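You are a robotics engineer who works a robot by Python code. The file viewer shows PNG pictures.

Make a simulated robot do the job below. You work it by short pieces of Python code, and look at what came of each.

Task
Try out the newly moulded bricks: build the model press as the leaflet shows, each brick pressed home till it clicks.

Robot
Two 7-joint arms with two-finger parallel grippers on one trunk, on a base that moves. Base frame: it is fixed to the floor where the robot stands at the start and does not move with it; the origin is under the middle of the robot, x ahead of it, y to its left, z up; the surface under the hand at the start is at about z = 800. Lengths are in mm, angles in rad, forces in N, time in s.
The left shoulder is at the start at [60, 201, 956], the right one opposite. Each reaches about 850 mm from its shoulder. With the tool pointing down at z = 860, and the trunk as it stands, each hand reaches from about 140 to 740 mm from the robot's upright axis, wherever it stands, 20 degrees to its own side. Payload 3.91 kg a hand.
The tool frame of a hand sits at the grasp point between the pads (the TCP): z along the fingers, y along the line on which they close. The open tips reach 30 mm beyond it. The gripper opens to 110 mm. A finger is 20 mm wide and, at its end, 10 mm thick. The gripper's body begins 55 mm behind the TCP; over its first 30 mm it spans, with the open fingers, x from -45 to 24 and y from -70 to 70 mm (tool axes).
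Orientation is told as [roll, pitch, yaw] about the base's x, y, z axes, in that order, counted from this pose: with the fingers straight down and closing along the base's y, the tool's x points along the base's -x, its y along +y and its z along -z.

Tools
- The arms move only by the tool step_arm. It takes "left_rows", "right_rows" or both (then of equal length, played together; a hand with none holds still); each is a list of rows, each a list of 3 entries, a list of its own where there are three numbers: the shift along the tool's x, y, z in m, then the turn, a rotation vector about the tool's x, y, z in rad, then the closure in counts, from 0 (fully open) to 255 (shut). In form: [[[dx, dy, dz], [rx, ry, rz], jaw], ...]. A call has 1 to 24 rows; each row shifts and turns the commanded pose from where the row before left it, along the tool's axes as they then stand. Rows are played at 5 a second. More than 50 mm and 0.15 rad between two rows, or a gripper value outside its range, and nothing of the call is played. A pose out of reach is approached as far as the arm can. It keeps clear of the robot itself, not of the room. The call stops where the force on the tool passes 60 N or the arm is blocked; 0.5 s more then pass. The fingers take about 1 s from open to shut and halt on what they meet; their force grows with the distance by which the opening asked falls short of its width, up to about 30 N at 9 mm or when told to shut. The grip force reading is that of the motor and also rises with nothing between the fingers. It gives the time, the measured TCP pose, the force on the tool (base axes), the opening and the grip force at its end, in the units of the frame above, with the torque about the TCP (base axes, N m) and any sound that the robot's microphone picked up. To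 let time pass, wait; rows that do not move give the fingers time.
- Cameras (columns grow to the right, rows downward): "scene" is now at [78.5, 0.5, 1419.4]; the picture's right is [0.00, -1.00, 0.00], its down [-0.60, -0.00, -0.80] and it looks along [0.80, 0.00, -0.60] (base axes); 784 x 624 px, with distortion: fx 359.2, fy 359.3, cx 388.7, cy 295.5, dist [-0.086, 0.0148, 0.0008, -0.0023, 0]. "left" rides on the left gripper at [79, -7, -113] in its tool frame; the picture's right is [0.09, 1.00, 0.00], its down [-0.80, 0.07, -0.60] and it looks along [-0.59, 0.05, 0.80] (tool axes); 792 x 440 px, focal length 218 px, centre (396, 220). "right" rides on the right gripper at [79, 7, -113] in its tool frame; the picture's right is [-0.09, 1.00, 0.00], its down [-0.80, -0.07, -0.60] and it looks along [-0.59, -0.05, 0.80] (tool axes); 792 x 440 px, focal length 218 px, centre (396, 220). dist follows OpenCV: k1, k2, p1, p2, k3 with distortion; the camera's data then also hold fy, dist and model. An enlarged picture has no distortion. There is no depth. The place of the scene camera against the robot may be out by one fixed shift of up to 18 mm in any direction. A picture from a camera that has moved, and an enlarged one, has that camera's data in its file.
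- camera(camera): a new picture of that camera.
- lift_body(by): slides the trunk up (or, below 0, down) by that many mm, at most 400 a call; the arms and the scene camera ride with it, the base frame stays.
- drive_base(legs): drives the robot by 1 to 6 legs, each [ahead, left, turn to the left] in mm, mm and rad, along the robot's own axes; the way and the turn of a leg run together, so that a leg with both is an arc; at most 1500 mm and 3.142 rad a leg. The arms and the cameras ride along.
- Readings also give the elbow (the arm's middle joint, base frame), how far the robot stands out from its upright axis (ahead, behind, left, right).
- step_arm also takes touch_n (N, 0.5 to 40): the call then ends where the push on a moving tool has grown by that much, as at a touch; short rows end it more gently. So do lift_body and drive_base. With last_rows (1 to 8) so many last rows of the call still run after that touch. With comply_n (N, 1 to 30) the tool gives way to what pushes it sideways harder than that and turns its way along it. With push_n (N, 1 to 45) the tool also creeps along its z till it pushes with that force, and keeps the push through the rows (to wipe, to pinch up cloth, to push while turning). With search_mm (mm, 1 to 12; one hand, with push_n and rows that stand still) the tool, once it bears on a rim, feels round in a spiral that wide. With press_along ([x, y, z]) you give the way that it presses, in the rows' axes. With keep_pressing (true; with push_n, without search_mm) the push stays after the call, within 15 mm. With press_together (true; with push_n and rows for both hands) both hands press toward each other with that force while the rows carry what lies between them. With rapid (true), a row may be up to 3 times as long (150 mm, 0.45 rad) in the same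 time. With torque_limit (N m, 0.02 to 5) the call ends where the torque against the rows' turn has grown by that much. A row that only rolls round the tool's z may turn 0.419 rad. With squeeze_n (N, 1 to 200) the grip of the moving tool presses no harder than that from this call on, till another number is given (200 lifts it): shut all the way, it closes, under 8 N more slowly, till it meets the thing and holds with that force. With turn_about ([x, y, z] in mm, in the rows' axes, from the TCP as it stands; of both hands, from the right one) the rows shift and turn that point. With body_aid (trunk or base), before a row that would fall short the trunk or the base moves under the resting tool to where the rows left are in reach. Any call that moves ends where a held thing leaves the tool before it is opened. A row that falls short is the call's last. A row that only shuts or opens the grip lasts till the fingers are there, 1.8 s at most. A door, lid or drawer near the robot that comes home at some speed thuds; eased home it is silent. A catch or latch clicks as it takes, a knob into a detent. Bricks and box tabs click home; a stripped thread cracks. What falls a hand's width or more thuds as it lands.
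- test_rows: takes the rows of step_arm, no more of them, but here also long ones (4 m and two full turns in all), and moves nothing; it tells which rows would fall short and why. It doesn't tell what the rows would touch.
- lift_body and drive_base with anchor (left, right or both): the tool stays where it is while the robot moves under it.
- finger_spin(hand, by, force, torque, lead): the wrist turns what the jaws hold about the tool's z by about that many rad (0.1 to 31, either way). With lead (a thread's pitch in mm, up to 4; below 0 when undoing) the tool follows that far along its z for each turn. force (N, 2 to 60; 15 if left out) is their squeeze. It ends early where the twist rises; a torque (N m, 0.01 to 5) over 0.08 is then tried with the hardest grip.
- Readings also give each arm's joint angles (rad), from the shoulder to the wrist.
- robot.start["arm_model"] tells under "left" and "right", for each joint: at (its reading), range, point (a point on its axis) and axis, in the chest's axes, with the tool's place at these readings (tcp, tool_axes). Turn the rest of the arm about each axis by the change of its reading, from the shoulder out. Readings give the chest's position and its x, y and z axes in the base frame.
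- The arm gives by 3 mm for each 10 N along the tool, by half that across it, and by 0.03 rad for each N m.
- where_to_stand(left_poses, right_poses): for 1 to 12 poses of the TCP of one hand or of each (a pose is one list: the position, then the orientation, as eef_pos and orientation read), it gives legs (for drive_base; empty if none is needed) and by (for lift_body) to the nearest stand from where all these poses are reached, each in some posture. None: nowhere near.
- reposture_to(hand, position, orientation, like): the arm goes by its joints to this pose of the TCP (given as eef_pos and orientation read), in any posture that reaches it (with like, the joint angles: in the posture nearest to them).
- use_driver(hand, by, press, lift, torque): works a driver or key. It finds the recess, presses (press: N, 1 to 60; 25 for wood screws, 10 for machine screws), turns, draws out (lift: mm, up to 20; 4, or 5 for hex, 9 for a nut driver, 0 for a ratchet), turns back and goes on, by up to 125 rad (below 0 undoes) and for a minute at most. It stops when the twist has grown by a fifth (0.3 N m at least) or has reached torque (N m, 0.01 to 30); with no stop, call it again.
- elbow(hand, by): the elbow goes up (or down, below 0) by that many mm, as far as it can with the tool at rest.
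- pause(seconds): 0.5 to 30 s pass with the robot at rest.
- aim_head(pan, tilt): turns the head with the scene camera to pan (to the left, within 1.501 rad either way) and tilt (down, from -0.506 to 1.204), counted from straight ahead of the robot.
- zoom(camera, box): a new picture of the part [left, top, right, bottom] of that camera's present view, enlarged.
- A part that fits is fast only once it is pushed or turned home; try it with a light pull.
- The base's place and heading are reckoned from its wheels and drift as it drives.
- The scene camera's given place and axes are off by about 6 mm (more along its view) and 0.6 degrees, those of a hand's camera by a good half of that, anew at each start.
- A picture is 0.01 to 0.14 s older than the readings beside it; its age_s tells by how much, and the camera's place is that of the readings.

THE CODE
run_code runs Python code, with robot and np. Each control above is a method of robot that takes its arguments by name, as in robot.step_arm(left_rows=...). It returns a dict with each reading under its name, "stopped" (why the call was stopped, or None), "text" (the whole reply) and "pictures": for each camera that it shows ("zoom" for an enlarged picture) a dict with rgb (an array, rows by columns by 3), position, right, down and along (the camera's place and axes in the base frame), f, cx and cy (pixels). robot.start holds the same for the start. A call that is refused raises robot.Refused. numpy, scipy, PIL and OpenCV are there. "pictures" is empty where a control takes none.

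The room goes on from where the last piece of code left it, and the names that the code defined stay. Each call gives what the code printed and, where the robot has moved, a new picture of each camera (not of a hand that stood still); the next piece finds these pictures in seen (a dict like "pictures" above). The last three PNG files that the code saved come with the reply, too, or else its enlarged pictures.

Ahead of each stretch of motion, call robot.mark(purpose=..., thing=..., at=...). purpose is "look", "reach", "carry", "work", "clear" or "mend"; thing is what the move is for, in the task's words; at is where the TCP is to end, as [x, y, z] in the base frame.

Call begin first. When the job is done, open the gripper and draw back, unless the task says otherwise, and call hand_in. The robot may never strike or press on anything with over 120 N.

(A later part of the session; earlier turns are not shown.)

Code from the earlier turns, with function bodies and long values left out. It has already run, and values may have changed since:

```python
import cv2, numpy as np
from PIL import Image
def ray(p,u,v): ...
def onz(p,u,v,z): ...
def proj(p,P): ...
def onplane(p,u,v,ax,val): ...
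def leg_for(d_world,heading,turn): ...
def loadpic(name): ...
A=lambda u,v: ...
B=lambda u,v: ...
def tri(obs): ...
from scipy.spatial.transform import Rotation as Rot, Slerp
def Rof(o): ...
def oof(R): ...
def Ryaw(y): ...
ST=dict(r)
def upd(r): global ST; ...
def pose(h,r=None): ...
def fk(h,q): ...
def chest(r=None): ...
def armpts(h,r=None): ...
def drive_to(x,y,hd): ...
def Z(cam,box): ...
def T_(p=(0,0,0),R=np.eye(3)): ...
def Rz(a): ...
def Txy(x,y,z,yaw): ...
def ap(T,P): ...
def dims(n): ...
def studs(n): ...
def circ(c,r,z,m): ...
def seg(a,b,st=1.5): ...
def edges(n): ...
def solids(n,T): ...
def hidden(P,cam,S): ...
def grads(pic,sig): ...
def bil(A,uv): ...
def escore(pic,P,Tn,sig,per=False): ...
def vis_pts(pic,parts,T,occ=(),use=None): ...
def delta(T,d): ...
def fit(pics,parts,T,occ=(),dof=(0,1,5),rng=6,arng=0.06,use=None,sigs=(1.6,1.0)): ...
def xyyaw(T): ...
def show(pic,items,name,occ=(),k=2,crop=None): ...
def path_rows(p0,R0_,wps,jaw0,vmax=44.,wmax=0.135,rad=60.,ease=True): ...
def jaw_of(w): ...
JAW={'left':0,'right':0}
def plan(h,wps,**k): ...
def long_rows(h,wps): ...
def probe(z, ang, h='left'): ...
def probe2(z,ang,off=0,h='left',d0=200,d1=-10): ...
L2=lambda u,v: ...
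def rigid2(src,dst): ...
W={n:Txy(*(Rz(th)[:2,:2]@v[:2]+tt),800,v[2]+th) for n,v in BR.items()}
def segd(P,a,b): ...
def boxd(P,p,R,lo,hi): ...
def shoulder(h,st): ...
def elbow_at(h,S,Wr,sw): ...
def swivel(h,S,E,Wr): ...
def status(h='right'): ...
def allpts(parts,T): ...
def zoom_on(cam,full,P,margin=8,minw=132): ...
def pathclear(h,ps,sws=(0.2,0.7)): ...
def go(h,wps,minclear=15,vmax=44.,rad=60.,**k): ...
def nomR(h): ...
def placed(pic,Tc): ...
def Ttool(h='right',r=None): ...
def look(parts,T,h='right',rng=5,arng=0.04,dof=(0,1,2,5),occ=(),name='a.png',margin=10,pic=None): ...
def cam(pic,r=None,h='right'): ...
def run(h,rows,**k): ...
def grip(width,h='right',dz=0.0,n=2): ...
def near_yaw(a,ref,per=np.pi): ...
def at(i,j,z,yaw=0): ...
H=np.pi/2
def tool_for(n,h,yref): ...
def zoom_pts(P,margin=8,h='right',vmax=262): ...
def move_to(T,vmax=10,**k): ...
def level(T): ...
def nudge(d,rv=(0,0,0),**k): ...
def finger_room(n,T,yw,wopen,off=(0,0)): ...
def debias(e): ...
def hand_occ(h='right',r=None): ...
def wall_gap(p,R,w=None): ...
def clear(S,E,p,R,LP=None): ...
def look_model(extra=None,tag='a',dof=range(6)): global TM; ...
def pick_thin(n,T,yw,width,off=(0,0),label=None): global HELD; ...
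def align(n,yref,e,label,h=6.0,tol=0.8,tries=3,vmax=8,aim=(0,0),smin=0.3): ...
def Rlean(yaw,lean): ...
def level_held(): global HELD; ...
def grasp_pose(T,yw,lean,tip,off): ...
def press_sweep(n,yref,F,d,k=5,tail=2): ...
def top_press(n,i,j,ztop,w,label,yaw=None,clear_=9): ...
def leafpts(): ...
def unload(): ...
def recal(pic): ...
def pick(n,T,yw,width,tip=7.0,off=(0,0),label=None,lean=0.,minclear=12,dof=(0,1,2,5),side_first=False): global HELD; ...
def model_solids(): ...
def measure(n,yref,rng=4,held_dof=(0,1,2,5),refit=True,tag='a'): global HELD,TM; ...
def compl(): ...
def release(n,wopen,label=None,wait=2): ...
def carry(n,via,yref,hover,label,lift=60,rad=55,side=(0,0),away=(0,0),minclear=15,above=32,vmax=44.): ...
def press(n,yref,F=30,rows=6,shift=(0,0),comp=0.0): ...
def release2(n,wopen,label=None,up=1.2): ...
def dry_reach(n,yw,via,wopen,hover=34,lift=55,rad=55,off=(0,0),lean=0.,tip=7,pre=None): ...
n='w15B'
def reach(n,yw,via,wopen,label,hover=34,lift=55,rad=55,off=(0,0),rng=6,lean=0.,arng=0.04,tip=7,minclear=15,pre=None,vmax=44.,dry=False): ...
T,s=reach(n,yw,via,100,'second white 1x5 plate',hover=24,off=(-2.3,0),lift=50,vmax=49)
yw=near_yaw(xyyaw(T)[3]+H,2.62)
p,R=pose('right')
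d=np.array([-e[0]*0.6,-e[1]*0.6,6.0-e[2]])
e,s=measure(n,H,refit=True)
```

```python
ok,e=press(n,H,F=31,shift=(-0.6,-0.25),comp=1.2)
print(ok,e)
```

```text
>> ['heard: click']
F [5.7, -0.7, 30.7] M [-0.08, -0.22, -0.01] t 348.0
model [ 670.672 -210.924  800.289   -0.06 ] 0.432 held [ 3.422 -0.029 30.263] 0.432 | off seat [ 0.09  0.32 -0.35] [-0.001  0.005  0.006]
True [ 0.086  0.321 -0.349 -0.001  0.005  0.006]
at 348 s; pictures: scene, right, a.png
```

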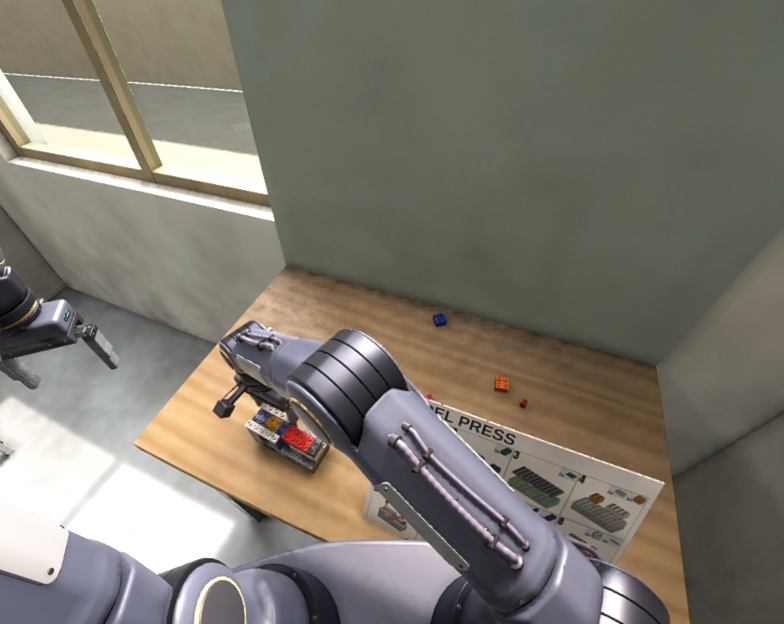

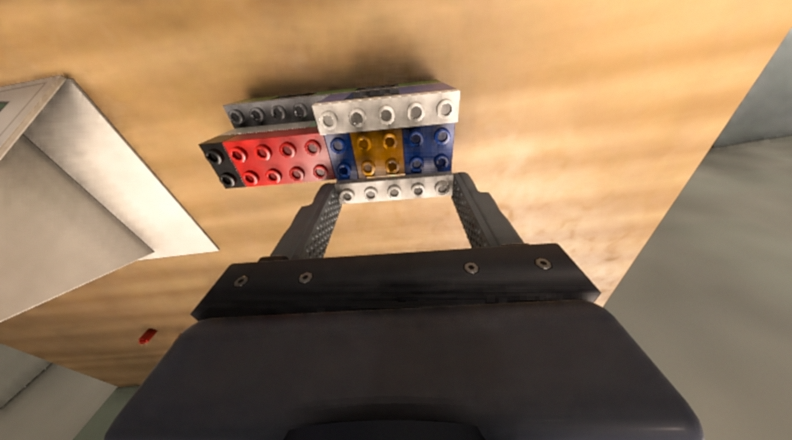

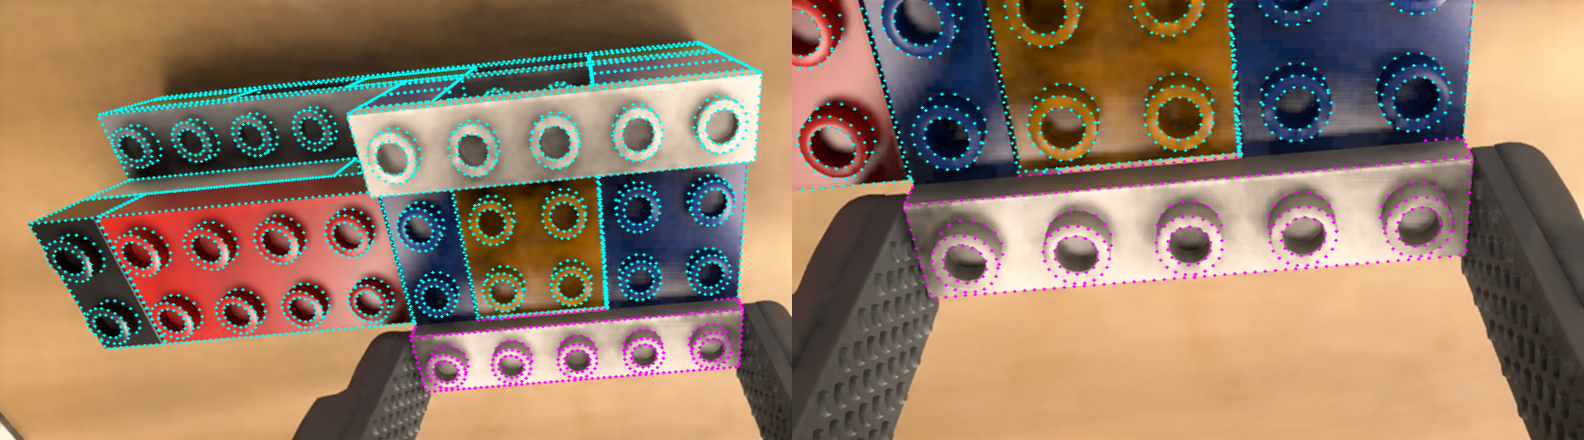

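```python
release2('w15B',96,'second white 1x5 plate')
look_model()
n='whr';yw=near_yaw(xyyaw(W[n])[3],2.98,per=H);print(yw)
via=[(745,-5,960),(1150,50,935),(1440,10,930),(1435,-170,915)]
rows,ps=reach(n,yw,via,50,'',hover=34,lift=50,vmax=48,dry=True)
for p,R in ps: print(p.round(0),round(oof(R)[2],2),pathclear('right',[(p,R)]))
```

```text
released: w 96.1 F [-0.8, -0.4, -0.8] dz 0.6
model [ 669.19  -210.601  801.009   -0.061] 0.424 tcp in model [-38.166  26.541 100.191]
2.9799922221690833
29 {'up': 111, 'fore': 84, 'wrist': 63, 'body': 55, 'cam': 43, 'fing': 68, 'wall': 218} every row is in reach
[ 633. -182.  925.] 1.51 {'up': 116, 'fore': 108, 'wrist': 197, 'body': 176, 'cam': 234, 'fing': 182, 'wall': 436}
[ 644. -165.  952.] 1.54 {'up': 123, 'fore': 120, 'wrist': 186, 'body': 166, 'cam': 222, 'fing': 171, 'wall': 420}
[ 668. -126.  954.] 1.59 {'up': 120, 'fore': 113, 'wrist': 161, 'body': 142, 'cam': 186, 'fing': 149, 'wall': 382}
[693. -86. 956.] 1.65 {'up': 116, 'fore': 110, 'wrist': 142, 'body': 118, 'cam': 153, 'fing': 137, 'wall': 343}
[718. -47. 958.] 1.71 {'up': 113, 'fore': 113, 'wrist': 133, 'body': 111, 'cam': 120, 'fing': 138, 'wall': 305}
[749. -16. 959.] 1.76 {'up': 111, 'fore': 119, 'wrist': 126, 'body': 116, 'cam': 87, 'fing': 146, 'wall': 275}
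[788.   0. 957.] 1.82 {'up': 113, 'fore': 122, 'wrist': 113, 'body': 122, 'cam': 57, 'fing': 151, 'wall': 260}
[834.   7. 955.] 1.88 {'up': 117, 'fore': 119, 'wrist': 100, 'body': 118, 'cam': 46, 'fing': 148, 'wall': 255}
[880.  13. 952.] 1.93 {'up': 120, 'fore': 120, 'wrist': 100, 'body': 107, 'cam': 43, 'fing': 139, 'wall': 250}
[926.  20. 949.] 1.99 {'up': 123, 'fore': 124, 'wrist': 106, 'body': 100, 'cam': 50, 'fing': 134, 'wall': 245}
[972.  26. 946.] 2.05 {'up': 126, 'fore': 127, 'wrist': 112, 'body': 103, 'cam': 58, 'fing': 132, 'wall': 239}
[1018.   32.  943.] 2.1 {'up': 129, 'fore': 131, 'wrist': 118, 'body': 107, 'cam': 65, 'fing': 127, 'wall': 232}
[1065.   38.  940.] 2.16 {'up': 132, 'fore': 133, 'wrist': 124, 'body': 111, 'cam': 73, 'fing': 138, 'wall': 226}
[1111.   44.  937.] 2.22 {'up': 135, 'fore': 134, 'wrist': 130, 'body': 115, 'cam': 81, 'fing': 138, 'wall': 219}
[1157.   46.  935.] 2.27 {'up': 139, 'fore': 131, 'wrist': 131, 'body': 115, 'cam': 85, 'fing': 136, 'wall': 218}
[1203.   43.  934.] 2.33 {'up': 144, 'fore': 125, 'wrist': 127, 'body': 110, 'cam': 84, 'fing': 131, 'wall': 221}
[1249.   36.  933.] 2.39 {'up': 150, 'fore': 117, 'wrist': 121, 'body': 102, 'cam': 80, 'fing': 116, 'wall': 228}
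[1295.   30.  932.] 2.44 {'up': 155, 'fore': 110, 'wrist': 114, 'body': 95, 'cam': 91, 'fing': 118, 'wall': 235}
[1341.   24.  932.] 2.5 {'up': 159, 'fore': 110, 'wrist': 111, 'body': 89, 'cam': 119, 'fing': 115, 'wall': 242}
[1388.   17.  931.] 2.56 {'up': 160, 'fore': 119, 'wrist': 121, 'body': 105, 'cam': 149, 'fing': 122, 'wall': 250}
[1423.    2.  929.] 2.61 {'up': 162, 'fore': 127, 'wrist': 128, 'body': 110, 'cam': 174, 'fing': 130, 'wall': 266}
[1438.  -31.  927.] 2.67 {'up': 166, 'fore': 120, 'wrist': 116, 'body': 95, 'cam': 179, 'fing': 125, 'wall': 299}
[1438.  -77.  923.] 2.73 {'up': 168, 'fore': 100, 'wrist': 92, 'body': 78, 'cam': 174, 'fing': 105, 'wall': 345}
[1436. -123.  919.] 2.78 {'up': 168, 'fore': 87, 'wrist': 80, 'body': 76, 'cam': 175, 'fing': 97, 'wall': 391}
[1430. -168.  914.] 2.84 {'up': 168, 'fore': 84, 'wrist': 73, 'body': 78, 'cam': 175, 'fing': 93, 'wall': 436}
[1415. -211.  909.] 2.9 {'up': 168, 'fore': 87, 'wrist': 68, 'body': 77, 'cam': 172, 'fing': 85, 'wall': 479}
[1395. -253.  902.] 2.95 {'up': 168, 'fore': 99, 'wrist': 68, 'body': 66, 'cam': 161, 'fing': 76, 'wall': 520}
[1386. -274.  887.] 2.98 {'up': 168, 'fore': 102, 'wrist': 69, 'body': 57, 'cam': 155, 'fing': 69, 'wall': 540}
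[1385. -274.  871.] 2.98 {'up': 168, 'fore': 95, 'wrist': 63, 'body': 55, 'cam': 152, 'fing': 68, 'wall': 540}
at 349 s; pictures: scene, right, a.png
```

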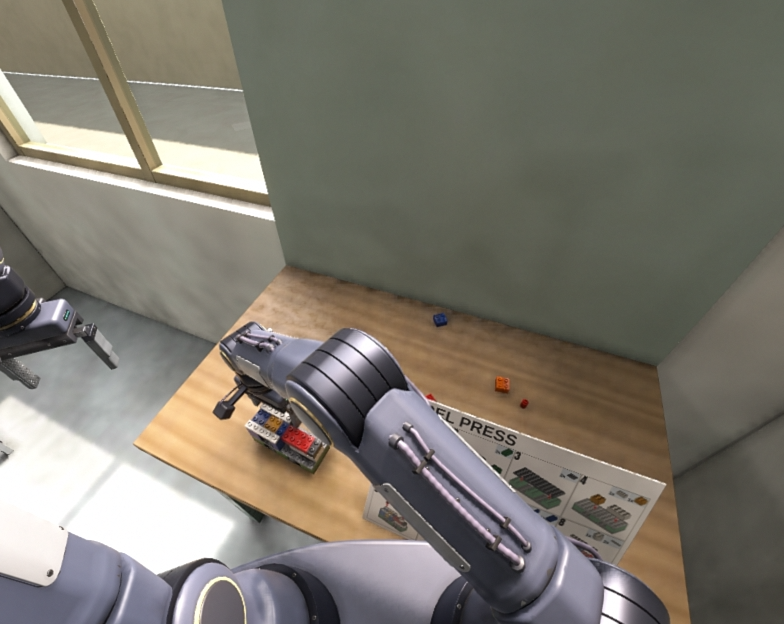

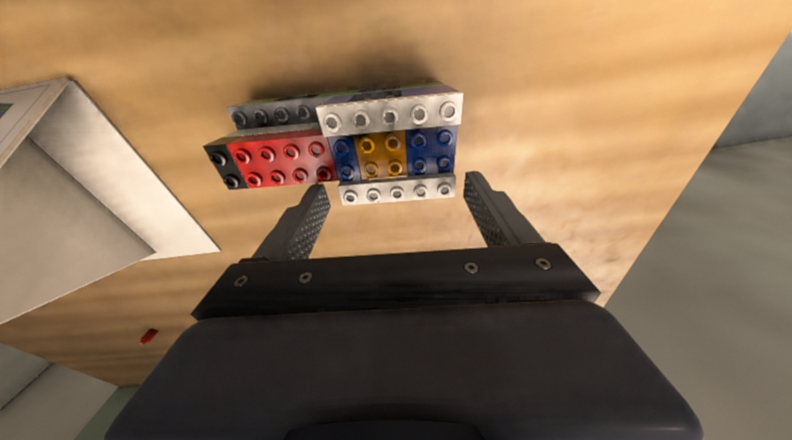

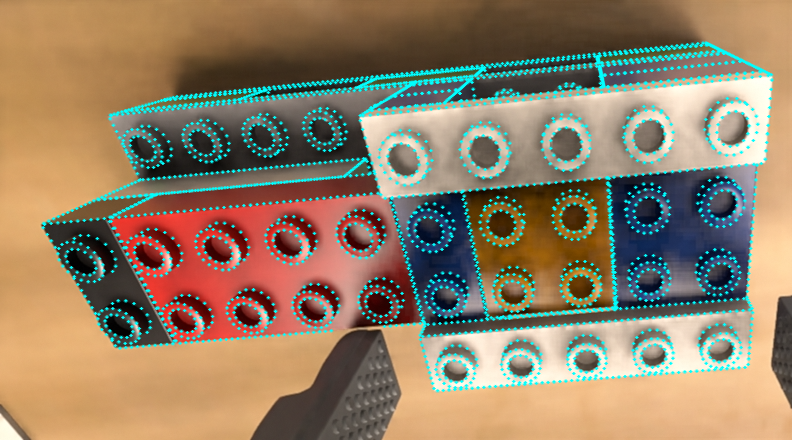

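```python
def rows_of(ps,p,R,j):
    out=[]
    for q,Q in ps:
        out.append([(R.T@(q-p)/1000).tolist(),Rot.from_matrix(R.T@Q).as_rotvec().tolist(),j]);p,R=q,Q
    return out
sub=ps[1:20:3]+ps[20:]+[(ps[-1][0]-[0,0,34],ps[-1][1])]
print(robot.test_rows(right_rows=rows_of(sub,*pose('right'),100))['text'])
print([ (j.get('range')) for j in (robot.start['arm_model']['right']['joints'] if 'joints' in robot.start['arm_model']['right'] else [])] or robot.start['arm_model']['right'])
```

```text
every row is in reach
{'at': [-0.26302, 0.20717, 0.15376, 1.47568, -0.35099, 1.60553, 0.42918], 'range': [[-2.25147, 2.25147], [-1.46608, 2.05949], [-2.56563, 2.56563], [0.03491, 2.6529], [-2.86234, 2.86234], [-2.00713, 2.00713], [-3.00197, 3.00197]], 'point': [[58.7, -146.3, -150.9], [58.5, -201.5, 0.3], [78.5, -230.4, 95.4], [125.2, -298.0, 317.3], [215.9, -256.5, 321.0], [408.7, -168.3, 328.8], [408.8, -168.3, 258.8]], 'axis': [[0.0015, 0.343, -0.9394], [-0.2605, 0.907, 0.3308], [0.1972, -0.2854, 0.9379], [-0.4022, 0.8489, 0.3429], [0.9088, 0.4157, 0.0368], [-0.416, 0.9094, -0.0008], [0.0023, 0.0002, -1.0]], 'slides': [False, False, False, False, False, False, False], 'tcp': [409.2, -168.2, 123.8], 'tool_axes': [[-1.0, 0.0002, -0.0023], [0.0002, 1.0, 0.0002], [0.0023, 0.0002, -1.0]]}
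at 349 s; pictures: scene
```

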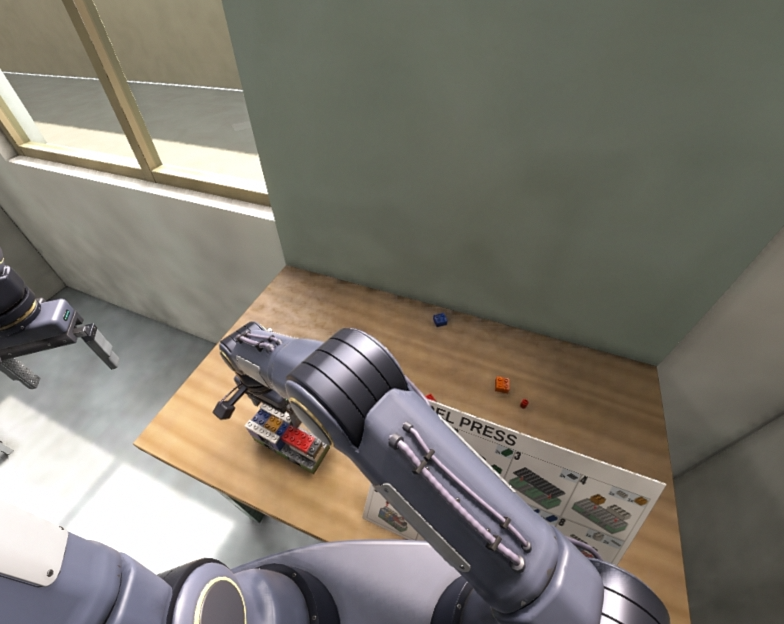

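```python
g,Rg=grasp_pose(level(W[n]),yw,0,7,(0,0));g[2]+=800-W[n][2,3];p,R=pose('right');J=JAW['right'];jw=jaw_of(50)
robot.mark(purpose='reach',thing='round white 2x2',at=g.round(1).tolist())
wps=[(p+[0,0,50],R,J),((745,-5,960),Ryaw(1.75),jw),((1150,50,935),Ryaw(2.27),jw),((1435,10,928),Ryaw(2.63),jw),((1435,-90,918),Ryaw(2.77),jw)]
r=go('right',wps,rad=55,vmax=49);status();assert not r['stopped']
T0=level(W[n]);T0[2,3]=800
T,s,pic=look(n,T0,rng=6,arng=0.1);print(n,xyyaw(T),round(s,3))
```

```text
23 rows {'up': 112, 'fore': 91, 'wrist': 85, 'body': 75, 'cam': 42, 'fing': 101, 'wall': 218} every row is in reach
right t 354.9 tcp [1434.2  -85.3  918.2] ori [-0.003, 0.0, 2.774] F [-0.3, -0.9, 0.3] w 50.3 gf 0.1 
  q [1.121, 0.4, -0.014, 1.927, -0.286, 0.511, -1.717] swivel 0.14 chest z 1143.8 {'up': 167, 'fore': 92, 'wrist': 85, 'body': 75, 'cam': 172, 'fing': 102, 'wall': 353}
whr [1384.755 -274.898  797.6     -0.16 ] 0.434
at 355 s; pictures: scene, right, a.png
```

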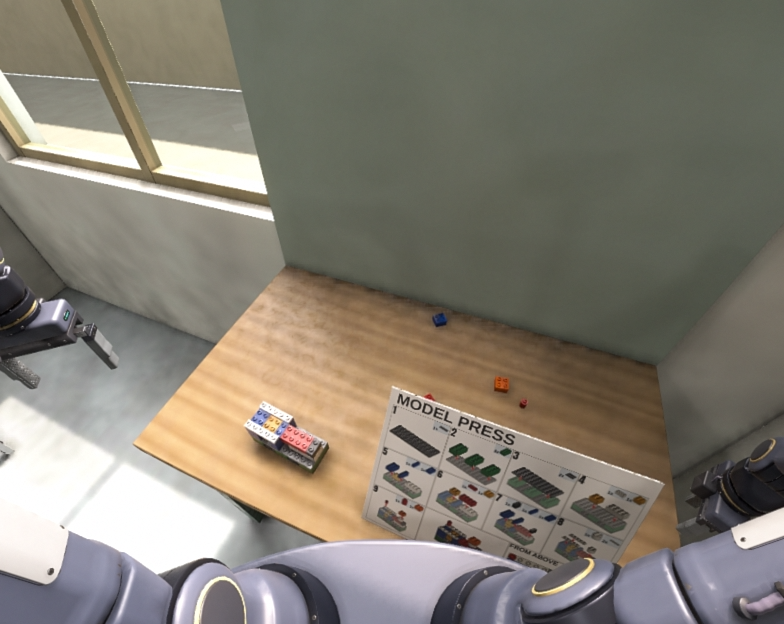

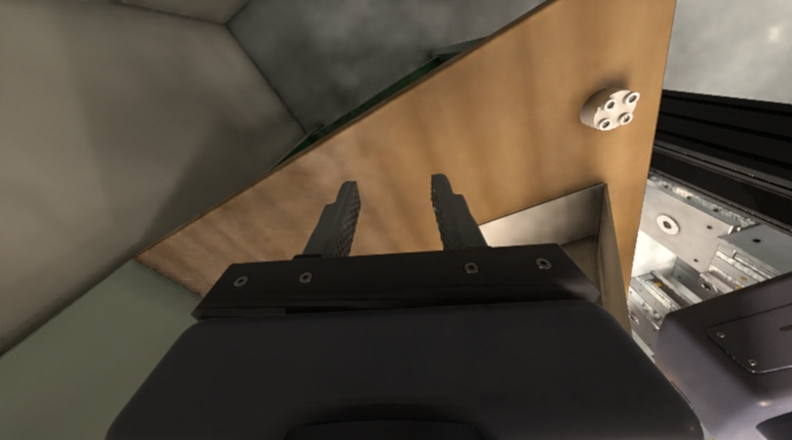

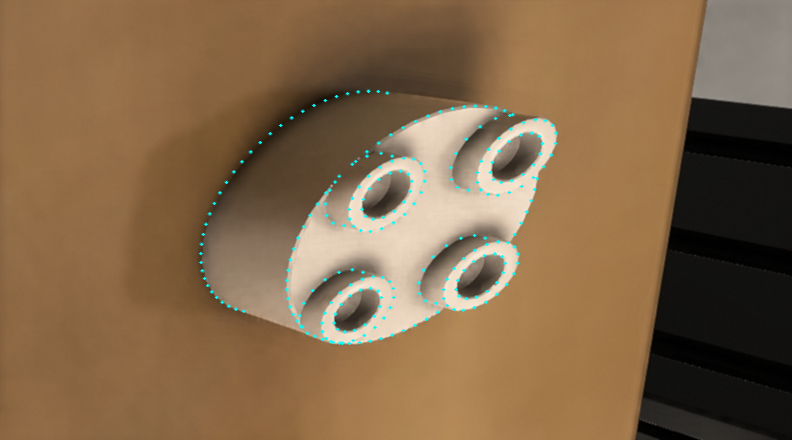

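```python
Tw=level(T);Tw[2,3]=800;W[n]=Tw
g,Rg=grasp_pose(Tw,yw,0,7,(0,0))
wps=[((1425,-190,905),Ryaw(2.88),jw),(g+[2,0,55],Rg,jw),(g+[0,0,32],Rg,jw)]
r=go('right',wps,rad=40,vmax=28);status();assert not r['stopped']
T,s,pic=look(n,Tw,rng=6,arng=0.06);print(n,xyyaw(T),round(s,3),ap(np.linalg.inv(Ttool()),T[:3,3]))
```

```text
10 rows {'up': 167, 'fore': 77, 'wrist': 62, 'body': 55, 'cam': 151, 'fing': 67, 'wall': 366} every row is in reach
right t 358.0 tcp [1387.  -275.9  871. ] ori [0.005, 0.001, 2.985] F [-0.7, -0.5, -0.5] w 50.3 gf 0.1 
  q [1.564, 0.417, -0.028, 2.416, -0.34, -0.04, -2.269] swivel -0.02 chest z 1143.8 {'up': 168, 'fore': 97, 'wrist': 65, 'body': 57, 'cam': 154, 'fing': 69, 'wall': 544}
whr [1387.409 -273.302  799.883   -0.158] 0.442 [-0.073 -2.986 71.102]
at 358 s; pictures: scene, right, a.png
```

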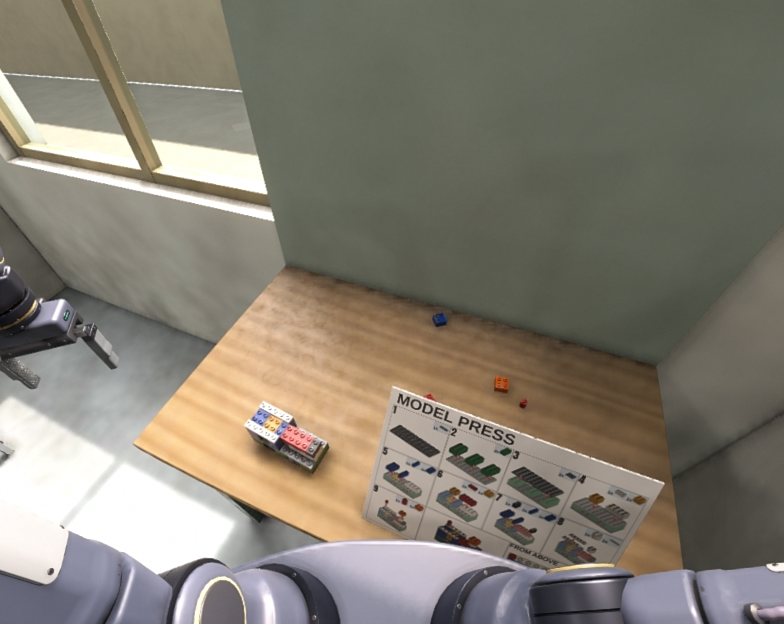

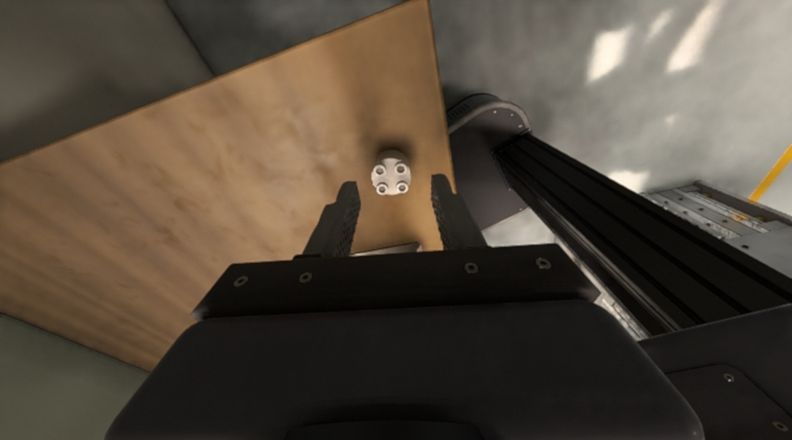

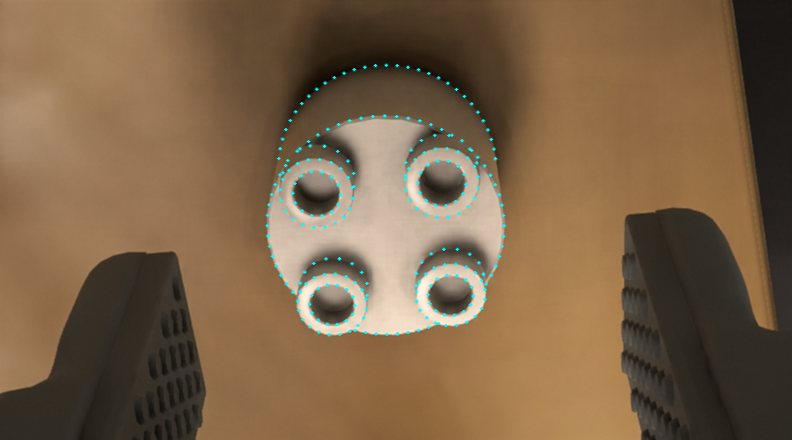

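```python
yw=near_yaw(xyyaw(T)[3],2.98,per=H)
pick(n,T,yw,31.6,tip=5,label='round white 2x2');status()
```

```text
4 rows {'up': 168, 'fore': 81, 'wrist': 52, 'body': 54, 'cam': 148, 'fing': 66, 'wall': 542} every row is in reach
before grip [ 0.484  2.721 35.109] planned [ 0.  0. 35.] 0.42 F [-0.7, 0.8, -1.1]
held [ 0.201  0.063 34.937] 0.414 w 30.4 gf 29.7
right t 360.5 tcp [1386.2 -270.7  834.9] ori [-0.005, 0.001, 2.974] F [-0.1, 0.2, 0.9] w 30.4 gf 29.7 
  q [1.494, 0.574, -0.093, 2.37, -0.319, -0.164, -2.253] swivel -0.05 chest z 1143.8 {'up': 168, 'fore': 79, 'wrist': 49, 'body': 52, 'cam': 146, 'fing': 64, 'wall': 540}
at 361 s; pictures: scene, right, a.png, b.png
```

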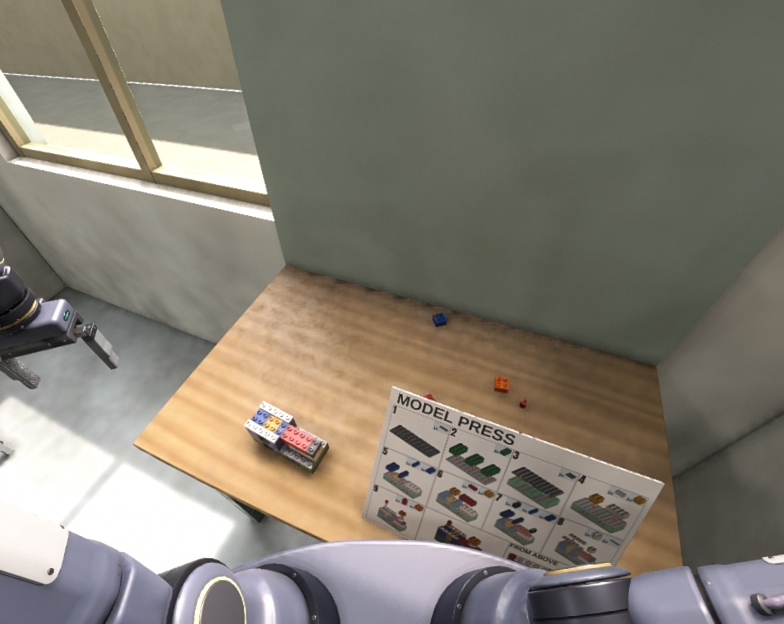

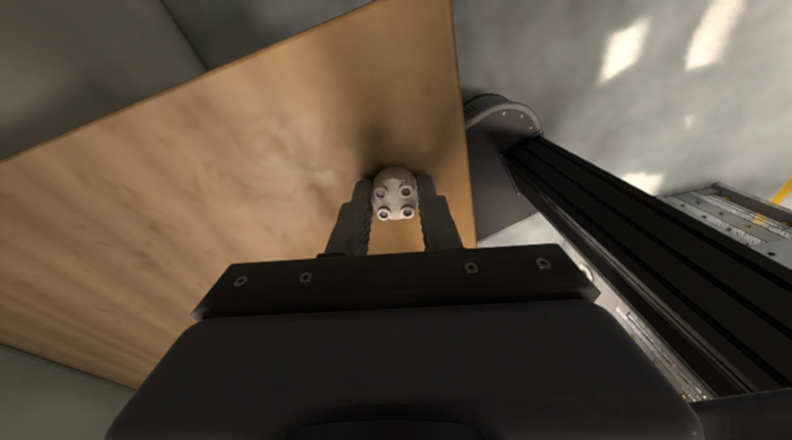

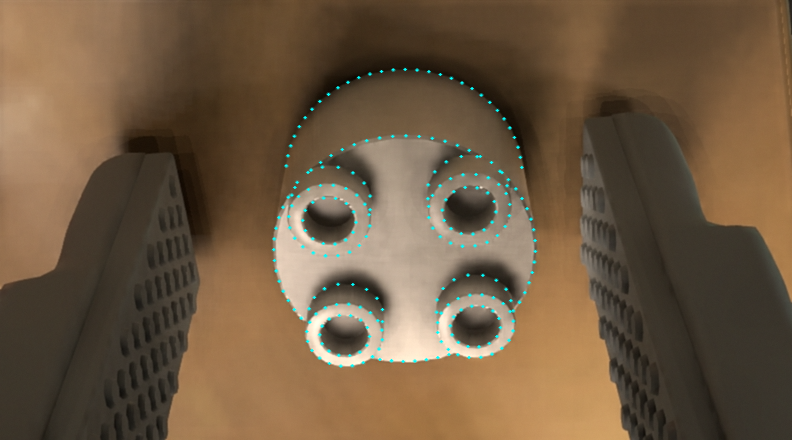

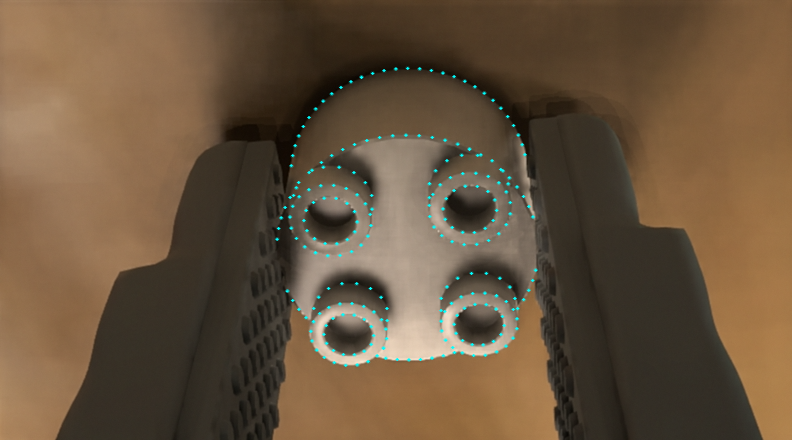

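```python
p,R=pose('right');J=JAW['right'];level_held()
robot.mark(purpose='carry',thing='round white 2x2',at=tool_for(n,3,np.pi)[:3,3].round(1).tolist())
r=go('right',[(p+[3,3,45],R,J),((1425,-190,905),Ryaw(2.95),J),((1432,-70,918),Ryaw(2.93),J)],rad=40,vmax=30);status();assert not r['stopped']
e,s=carry(n,[(1425,15,925),(1150,55,935),(735,0,962)],np.pi,12,'round white 2x2',lift=0,vmax=49)
```

```text
10 rows {'up': 168, 'fore': 76, 'wrist': 54, 'body': 55, 'cam': 149, 'fing': 67, 'wall': 340} every row is in reach
right t 363.5 tcp [1430.2  -70.2  918.6] ori [-0.004, 0.002, 2.937] F [0.0, 0.0, 0.6] w 30.3 gf 29.6 
  q [1.07, 0.419, -0.031, 1.899, -0.29, 0.522, -1.845] swivel 0.15 chest z 1145.3 {'up': 168, 'fore': 94, 'wrist': 87, 'body': 81, 'cam': 176, 'fing': 110, 'wall': 340}
23 rows {'up': 111, 'fore': 98, 'wrist': 99, 'body': 82, 'cam': 51, 'fing': 106, 'wall': 210} every row is in reach
right t 368.7 tcp [ 717.2 -214.3  922.5] ori [0.001, -0.007, 3.073] F [-0.6, -0.2, -0.6] w 30.3 gf 30.3 
  q [-0.833, 1.169, 0.021, 1.485, -0.354, 0.778, 0.019] swivel 0.25 chest z 1143.3 {'up': 165, 'fore': 123, 'wrist': 120, 'body': 125, 'cam': 63, 'fing': 147, 'wall': 462}
model [ 669.699 -209.855  801.824   -0.058] 0.45 held [ 0.082 -0.058 35.445] 0.466 | off seat [-0.58 -1.61 14.83] [-0.     0.01   0.001]
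at 369 s; pictures: scene, right, a.png
```

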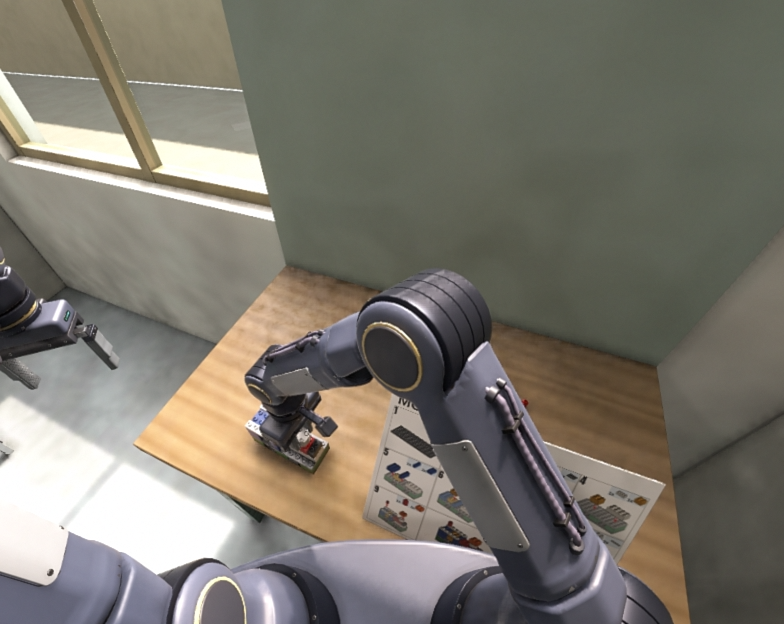

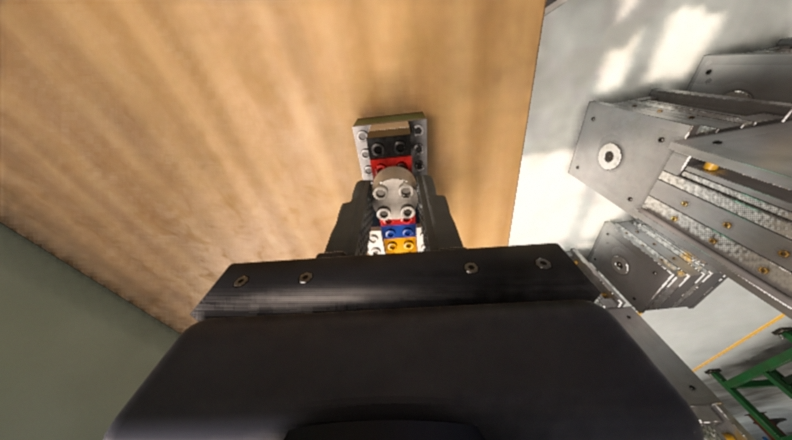

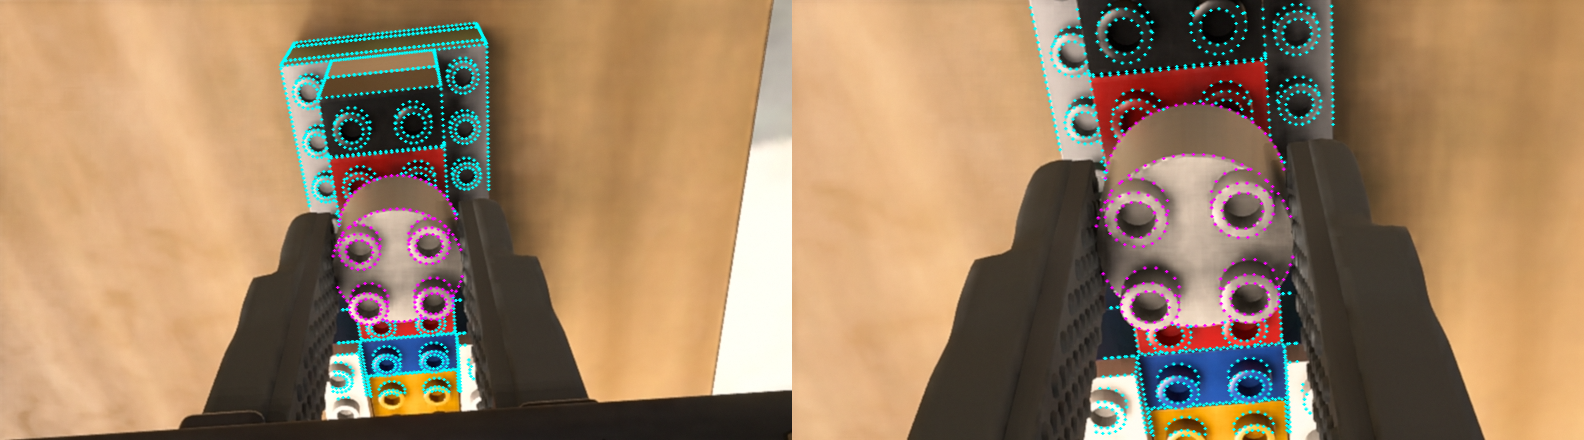

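```python
p1=Z('scene',[362,478,492,560]);Image.fromarray(p1['rgb']).save('a.png')
import glob;print(sorted(glob.glob('*.png'))[:80])
```

```text
['a.png', 'b.png', 'c.png', 't.png', 'zl_b.png', 'zr_a.png', 'zs_a.png']
at 369 s; pictures: a.png
```

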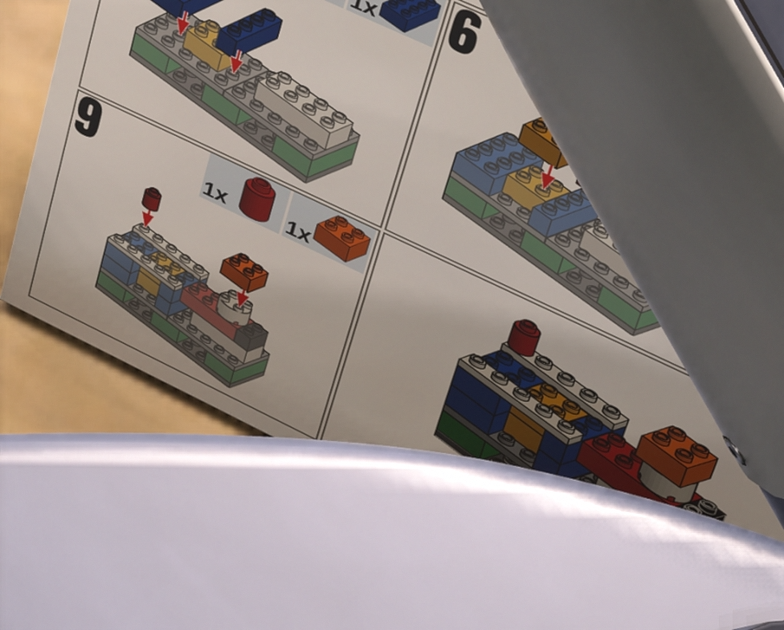

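```python
robot.mark(purpose='work',thing='round white 2x2',at=tool_for(n,0,np.pi)[:3,3].round(1).tolist())
p,R=pose('right');d=np.array([-(e[0]+0.3)*0.8,-e[1]*0.8,6.3-e[2]])
run('right',[[(R.T@d/2000).tolist(),(R.T@np.array([0,-0.002,0])).tolist(),JAW['right']]]*2)
e,s=measure(n,np.pi,refit=True)
print(ST['right_contact_force'])
```

```text
model [ 670.461 -210.338  799.731   -0.06 ] 0.461 held [ 0.331 -0.053 35.015] 0.478 | off seat [0.18 0.27 7.05] [-0.002  0.005 -0.004]
[-0.3, 0.5, 0.6]
at 370 s; pictures: scene, right, a.png
```

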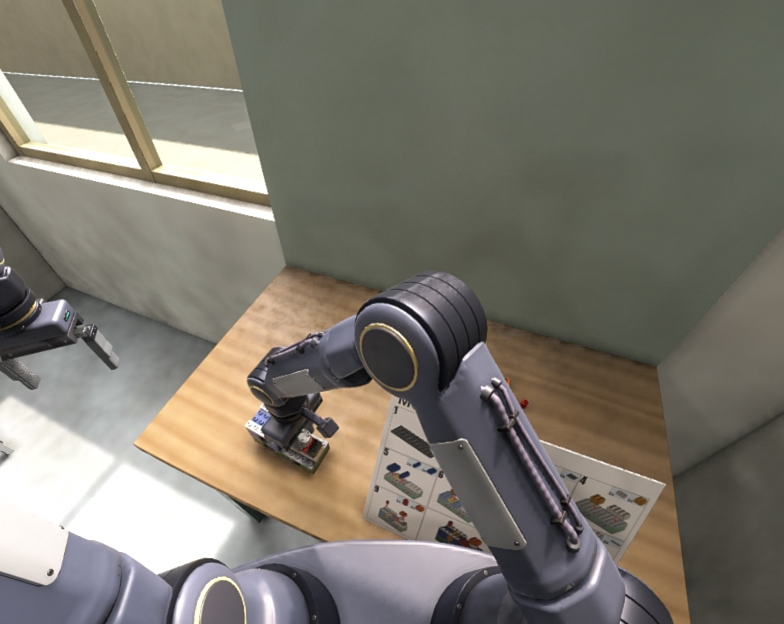

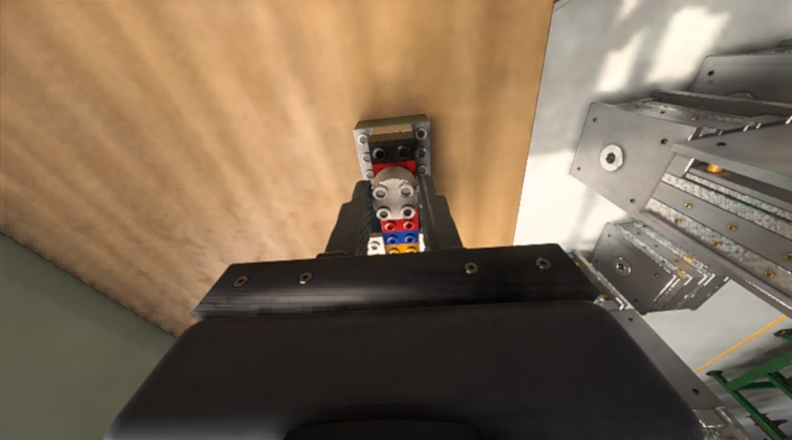

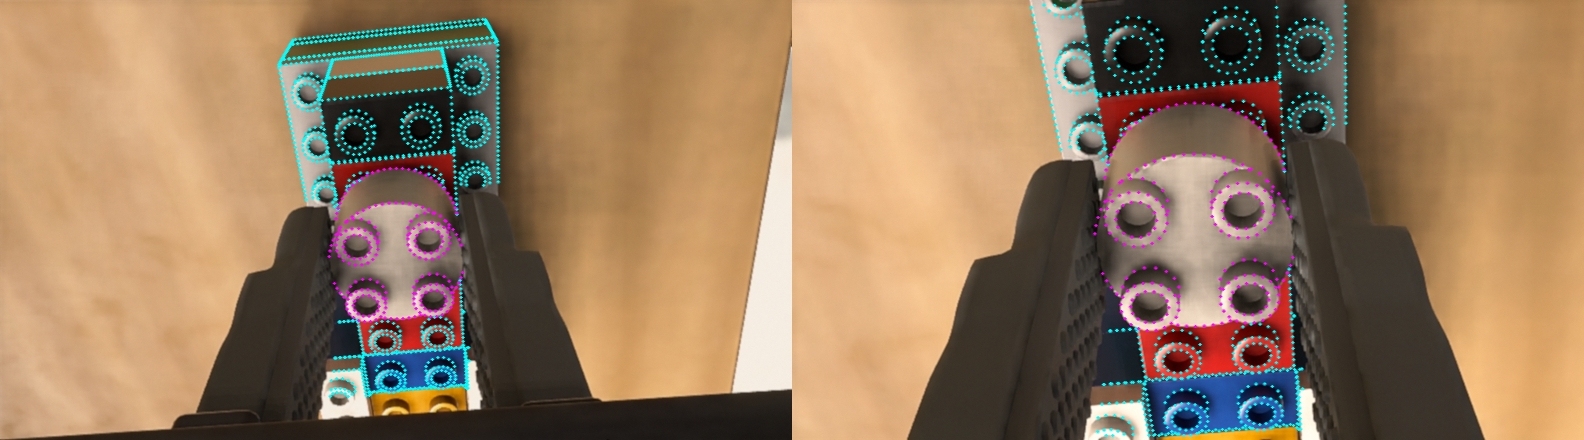

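```python
ok,e=press(n,np.pi,F=31,shift=(-0.2,-0.2),comp=1.0)
print(ok,e)
```

```text
>> ['heard: click']
F [4.5, -1.9, 31.0] M [-0.06, -0.25, 0.0] t 371.3
model [ 670.955 -210.571  800.42    -0.062] 0.447 held [ 0.346 -0.059 34.986] 0.468 | off seat [-0.38  0.08 -0.51] [0.    0.005 0.002]
True [-0.384  0.083 -0.507  0.     0.005  0.002]
at 371 s; pictures: scene, right, a.png
```

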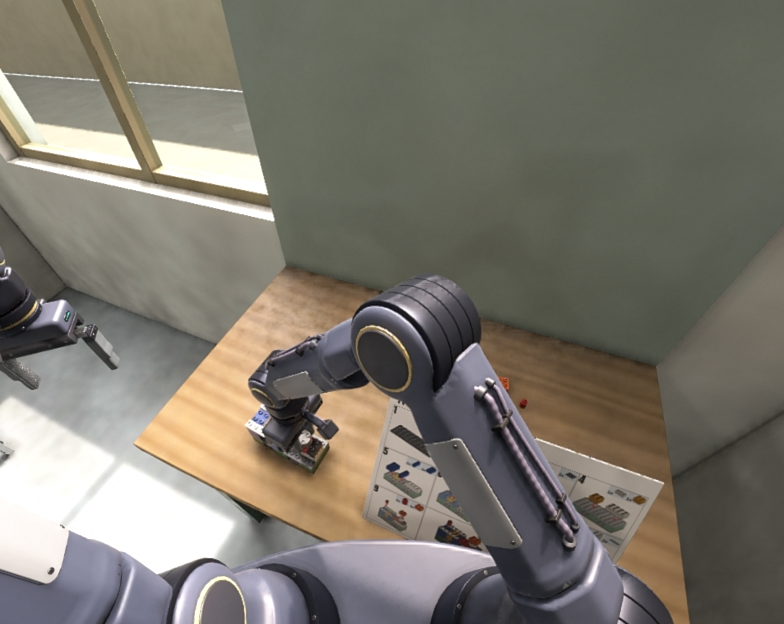

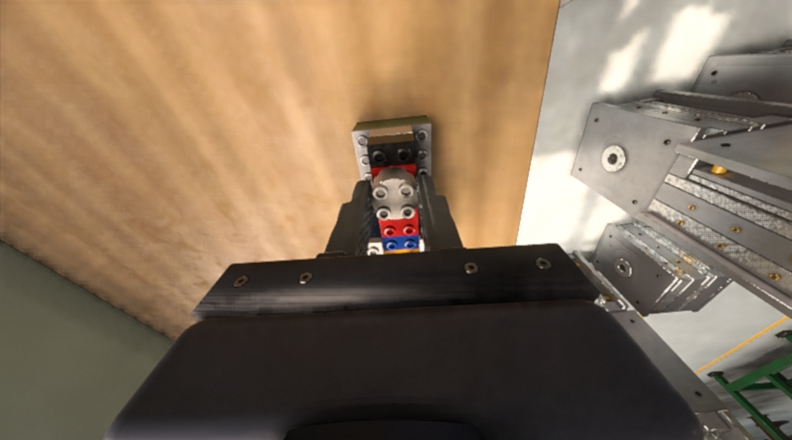

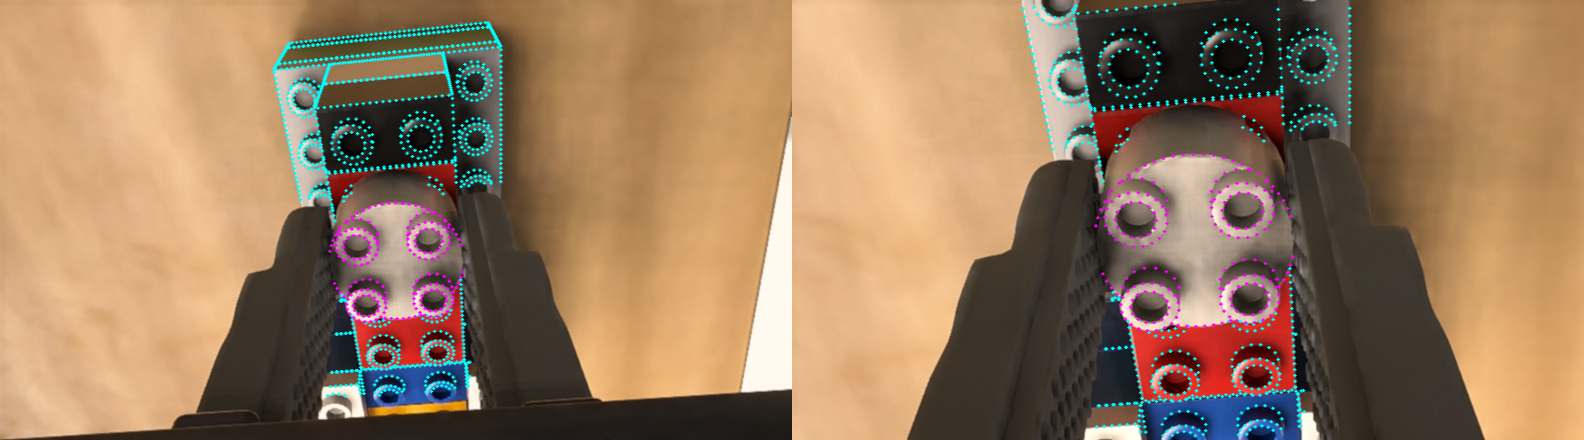

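```python
release2('whr',48,'round white 2x2')
n='redr';yw=2.9
T,s=reach(n,yw,[(730,-5,960),(1000,75,930)],36,'round red 1x1',hover=30,lift=55,arng=0.0,tip=5,vmax=46)
```

```text
released: w 48.4 F [0.6, 0.1, -0.5] dz -1.2
17 rows {'up': 104, 'fore': 101, 'wrist': 106, 'body': 95, 'cam': 51, 'fing': 115, 'wall': 176} every row is in reach
right t 376.6 tcp [1131.2   80.9  866.8] ori [0.001, 0.005, 2.898] F [-0.3, -1.1, -0.3] w 36.2 gf 0.0 
  q [0.243, 0.86, -0.106, 1.632, -0.466, 0.597, -0.866] swivel 0.26 chest z 1144.4 {'up': 125, 'fore': 133, 'wrist': 166, 'body': 156, 'cam': 174, 'fing': 115, 'wall': 177}
redr [1126.983   82.706  795.3      0.143] 0.448 [-4.886 -0.807 71.476] {}
at 377 s; pictures: scene, right, a.png
```

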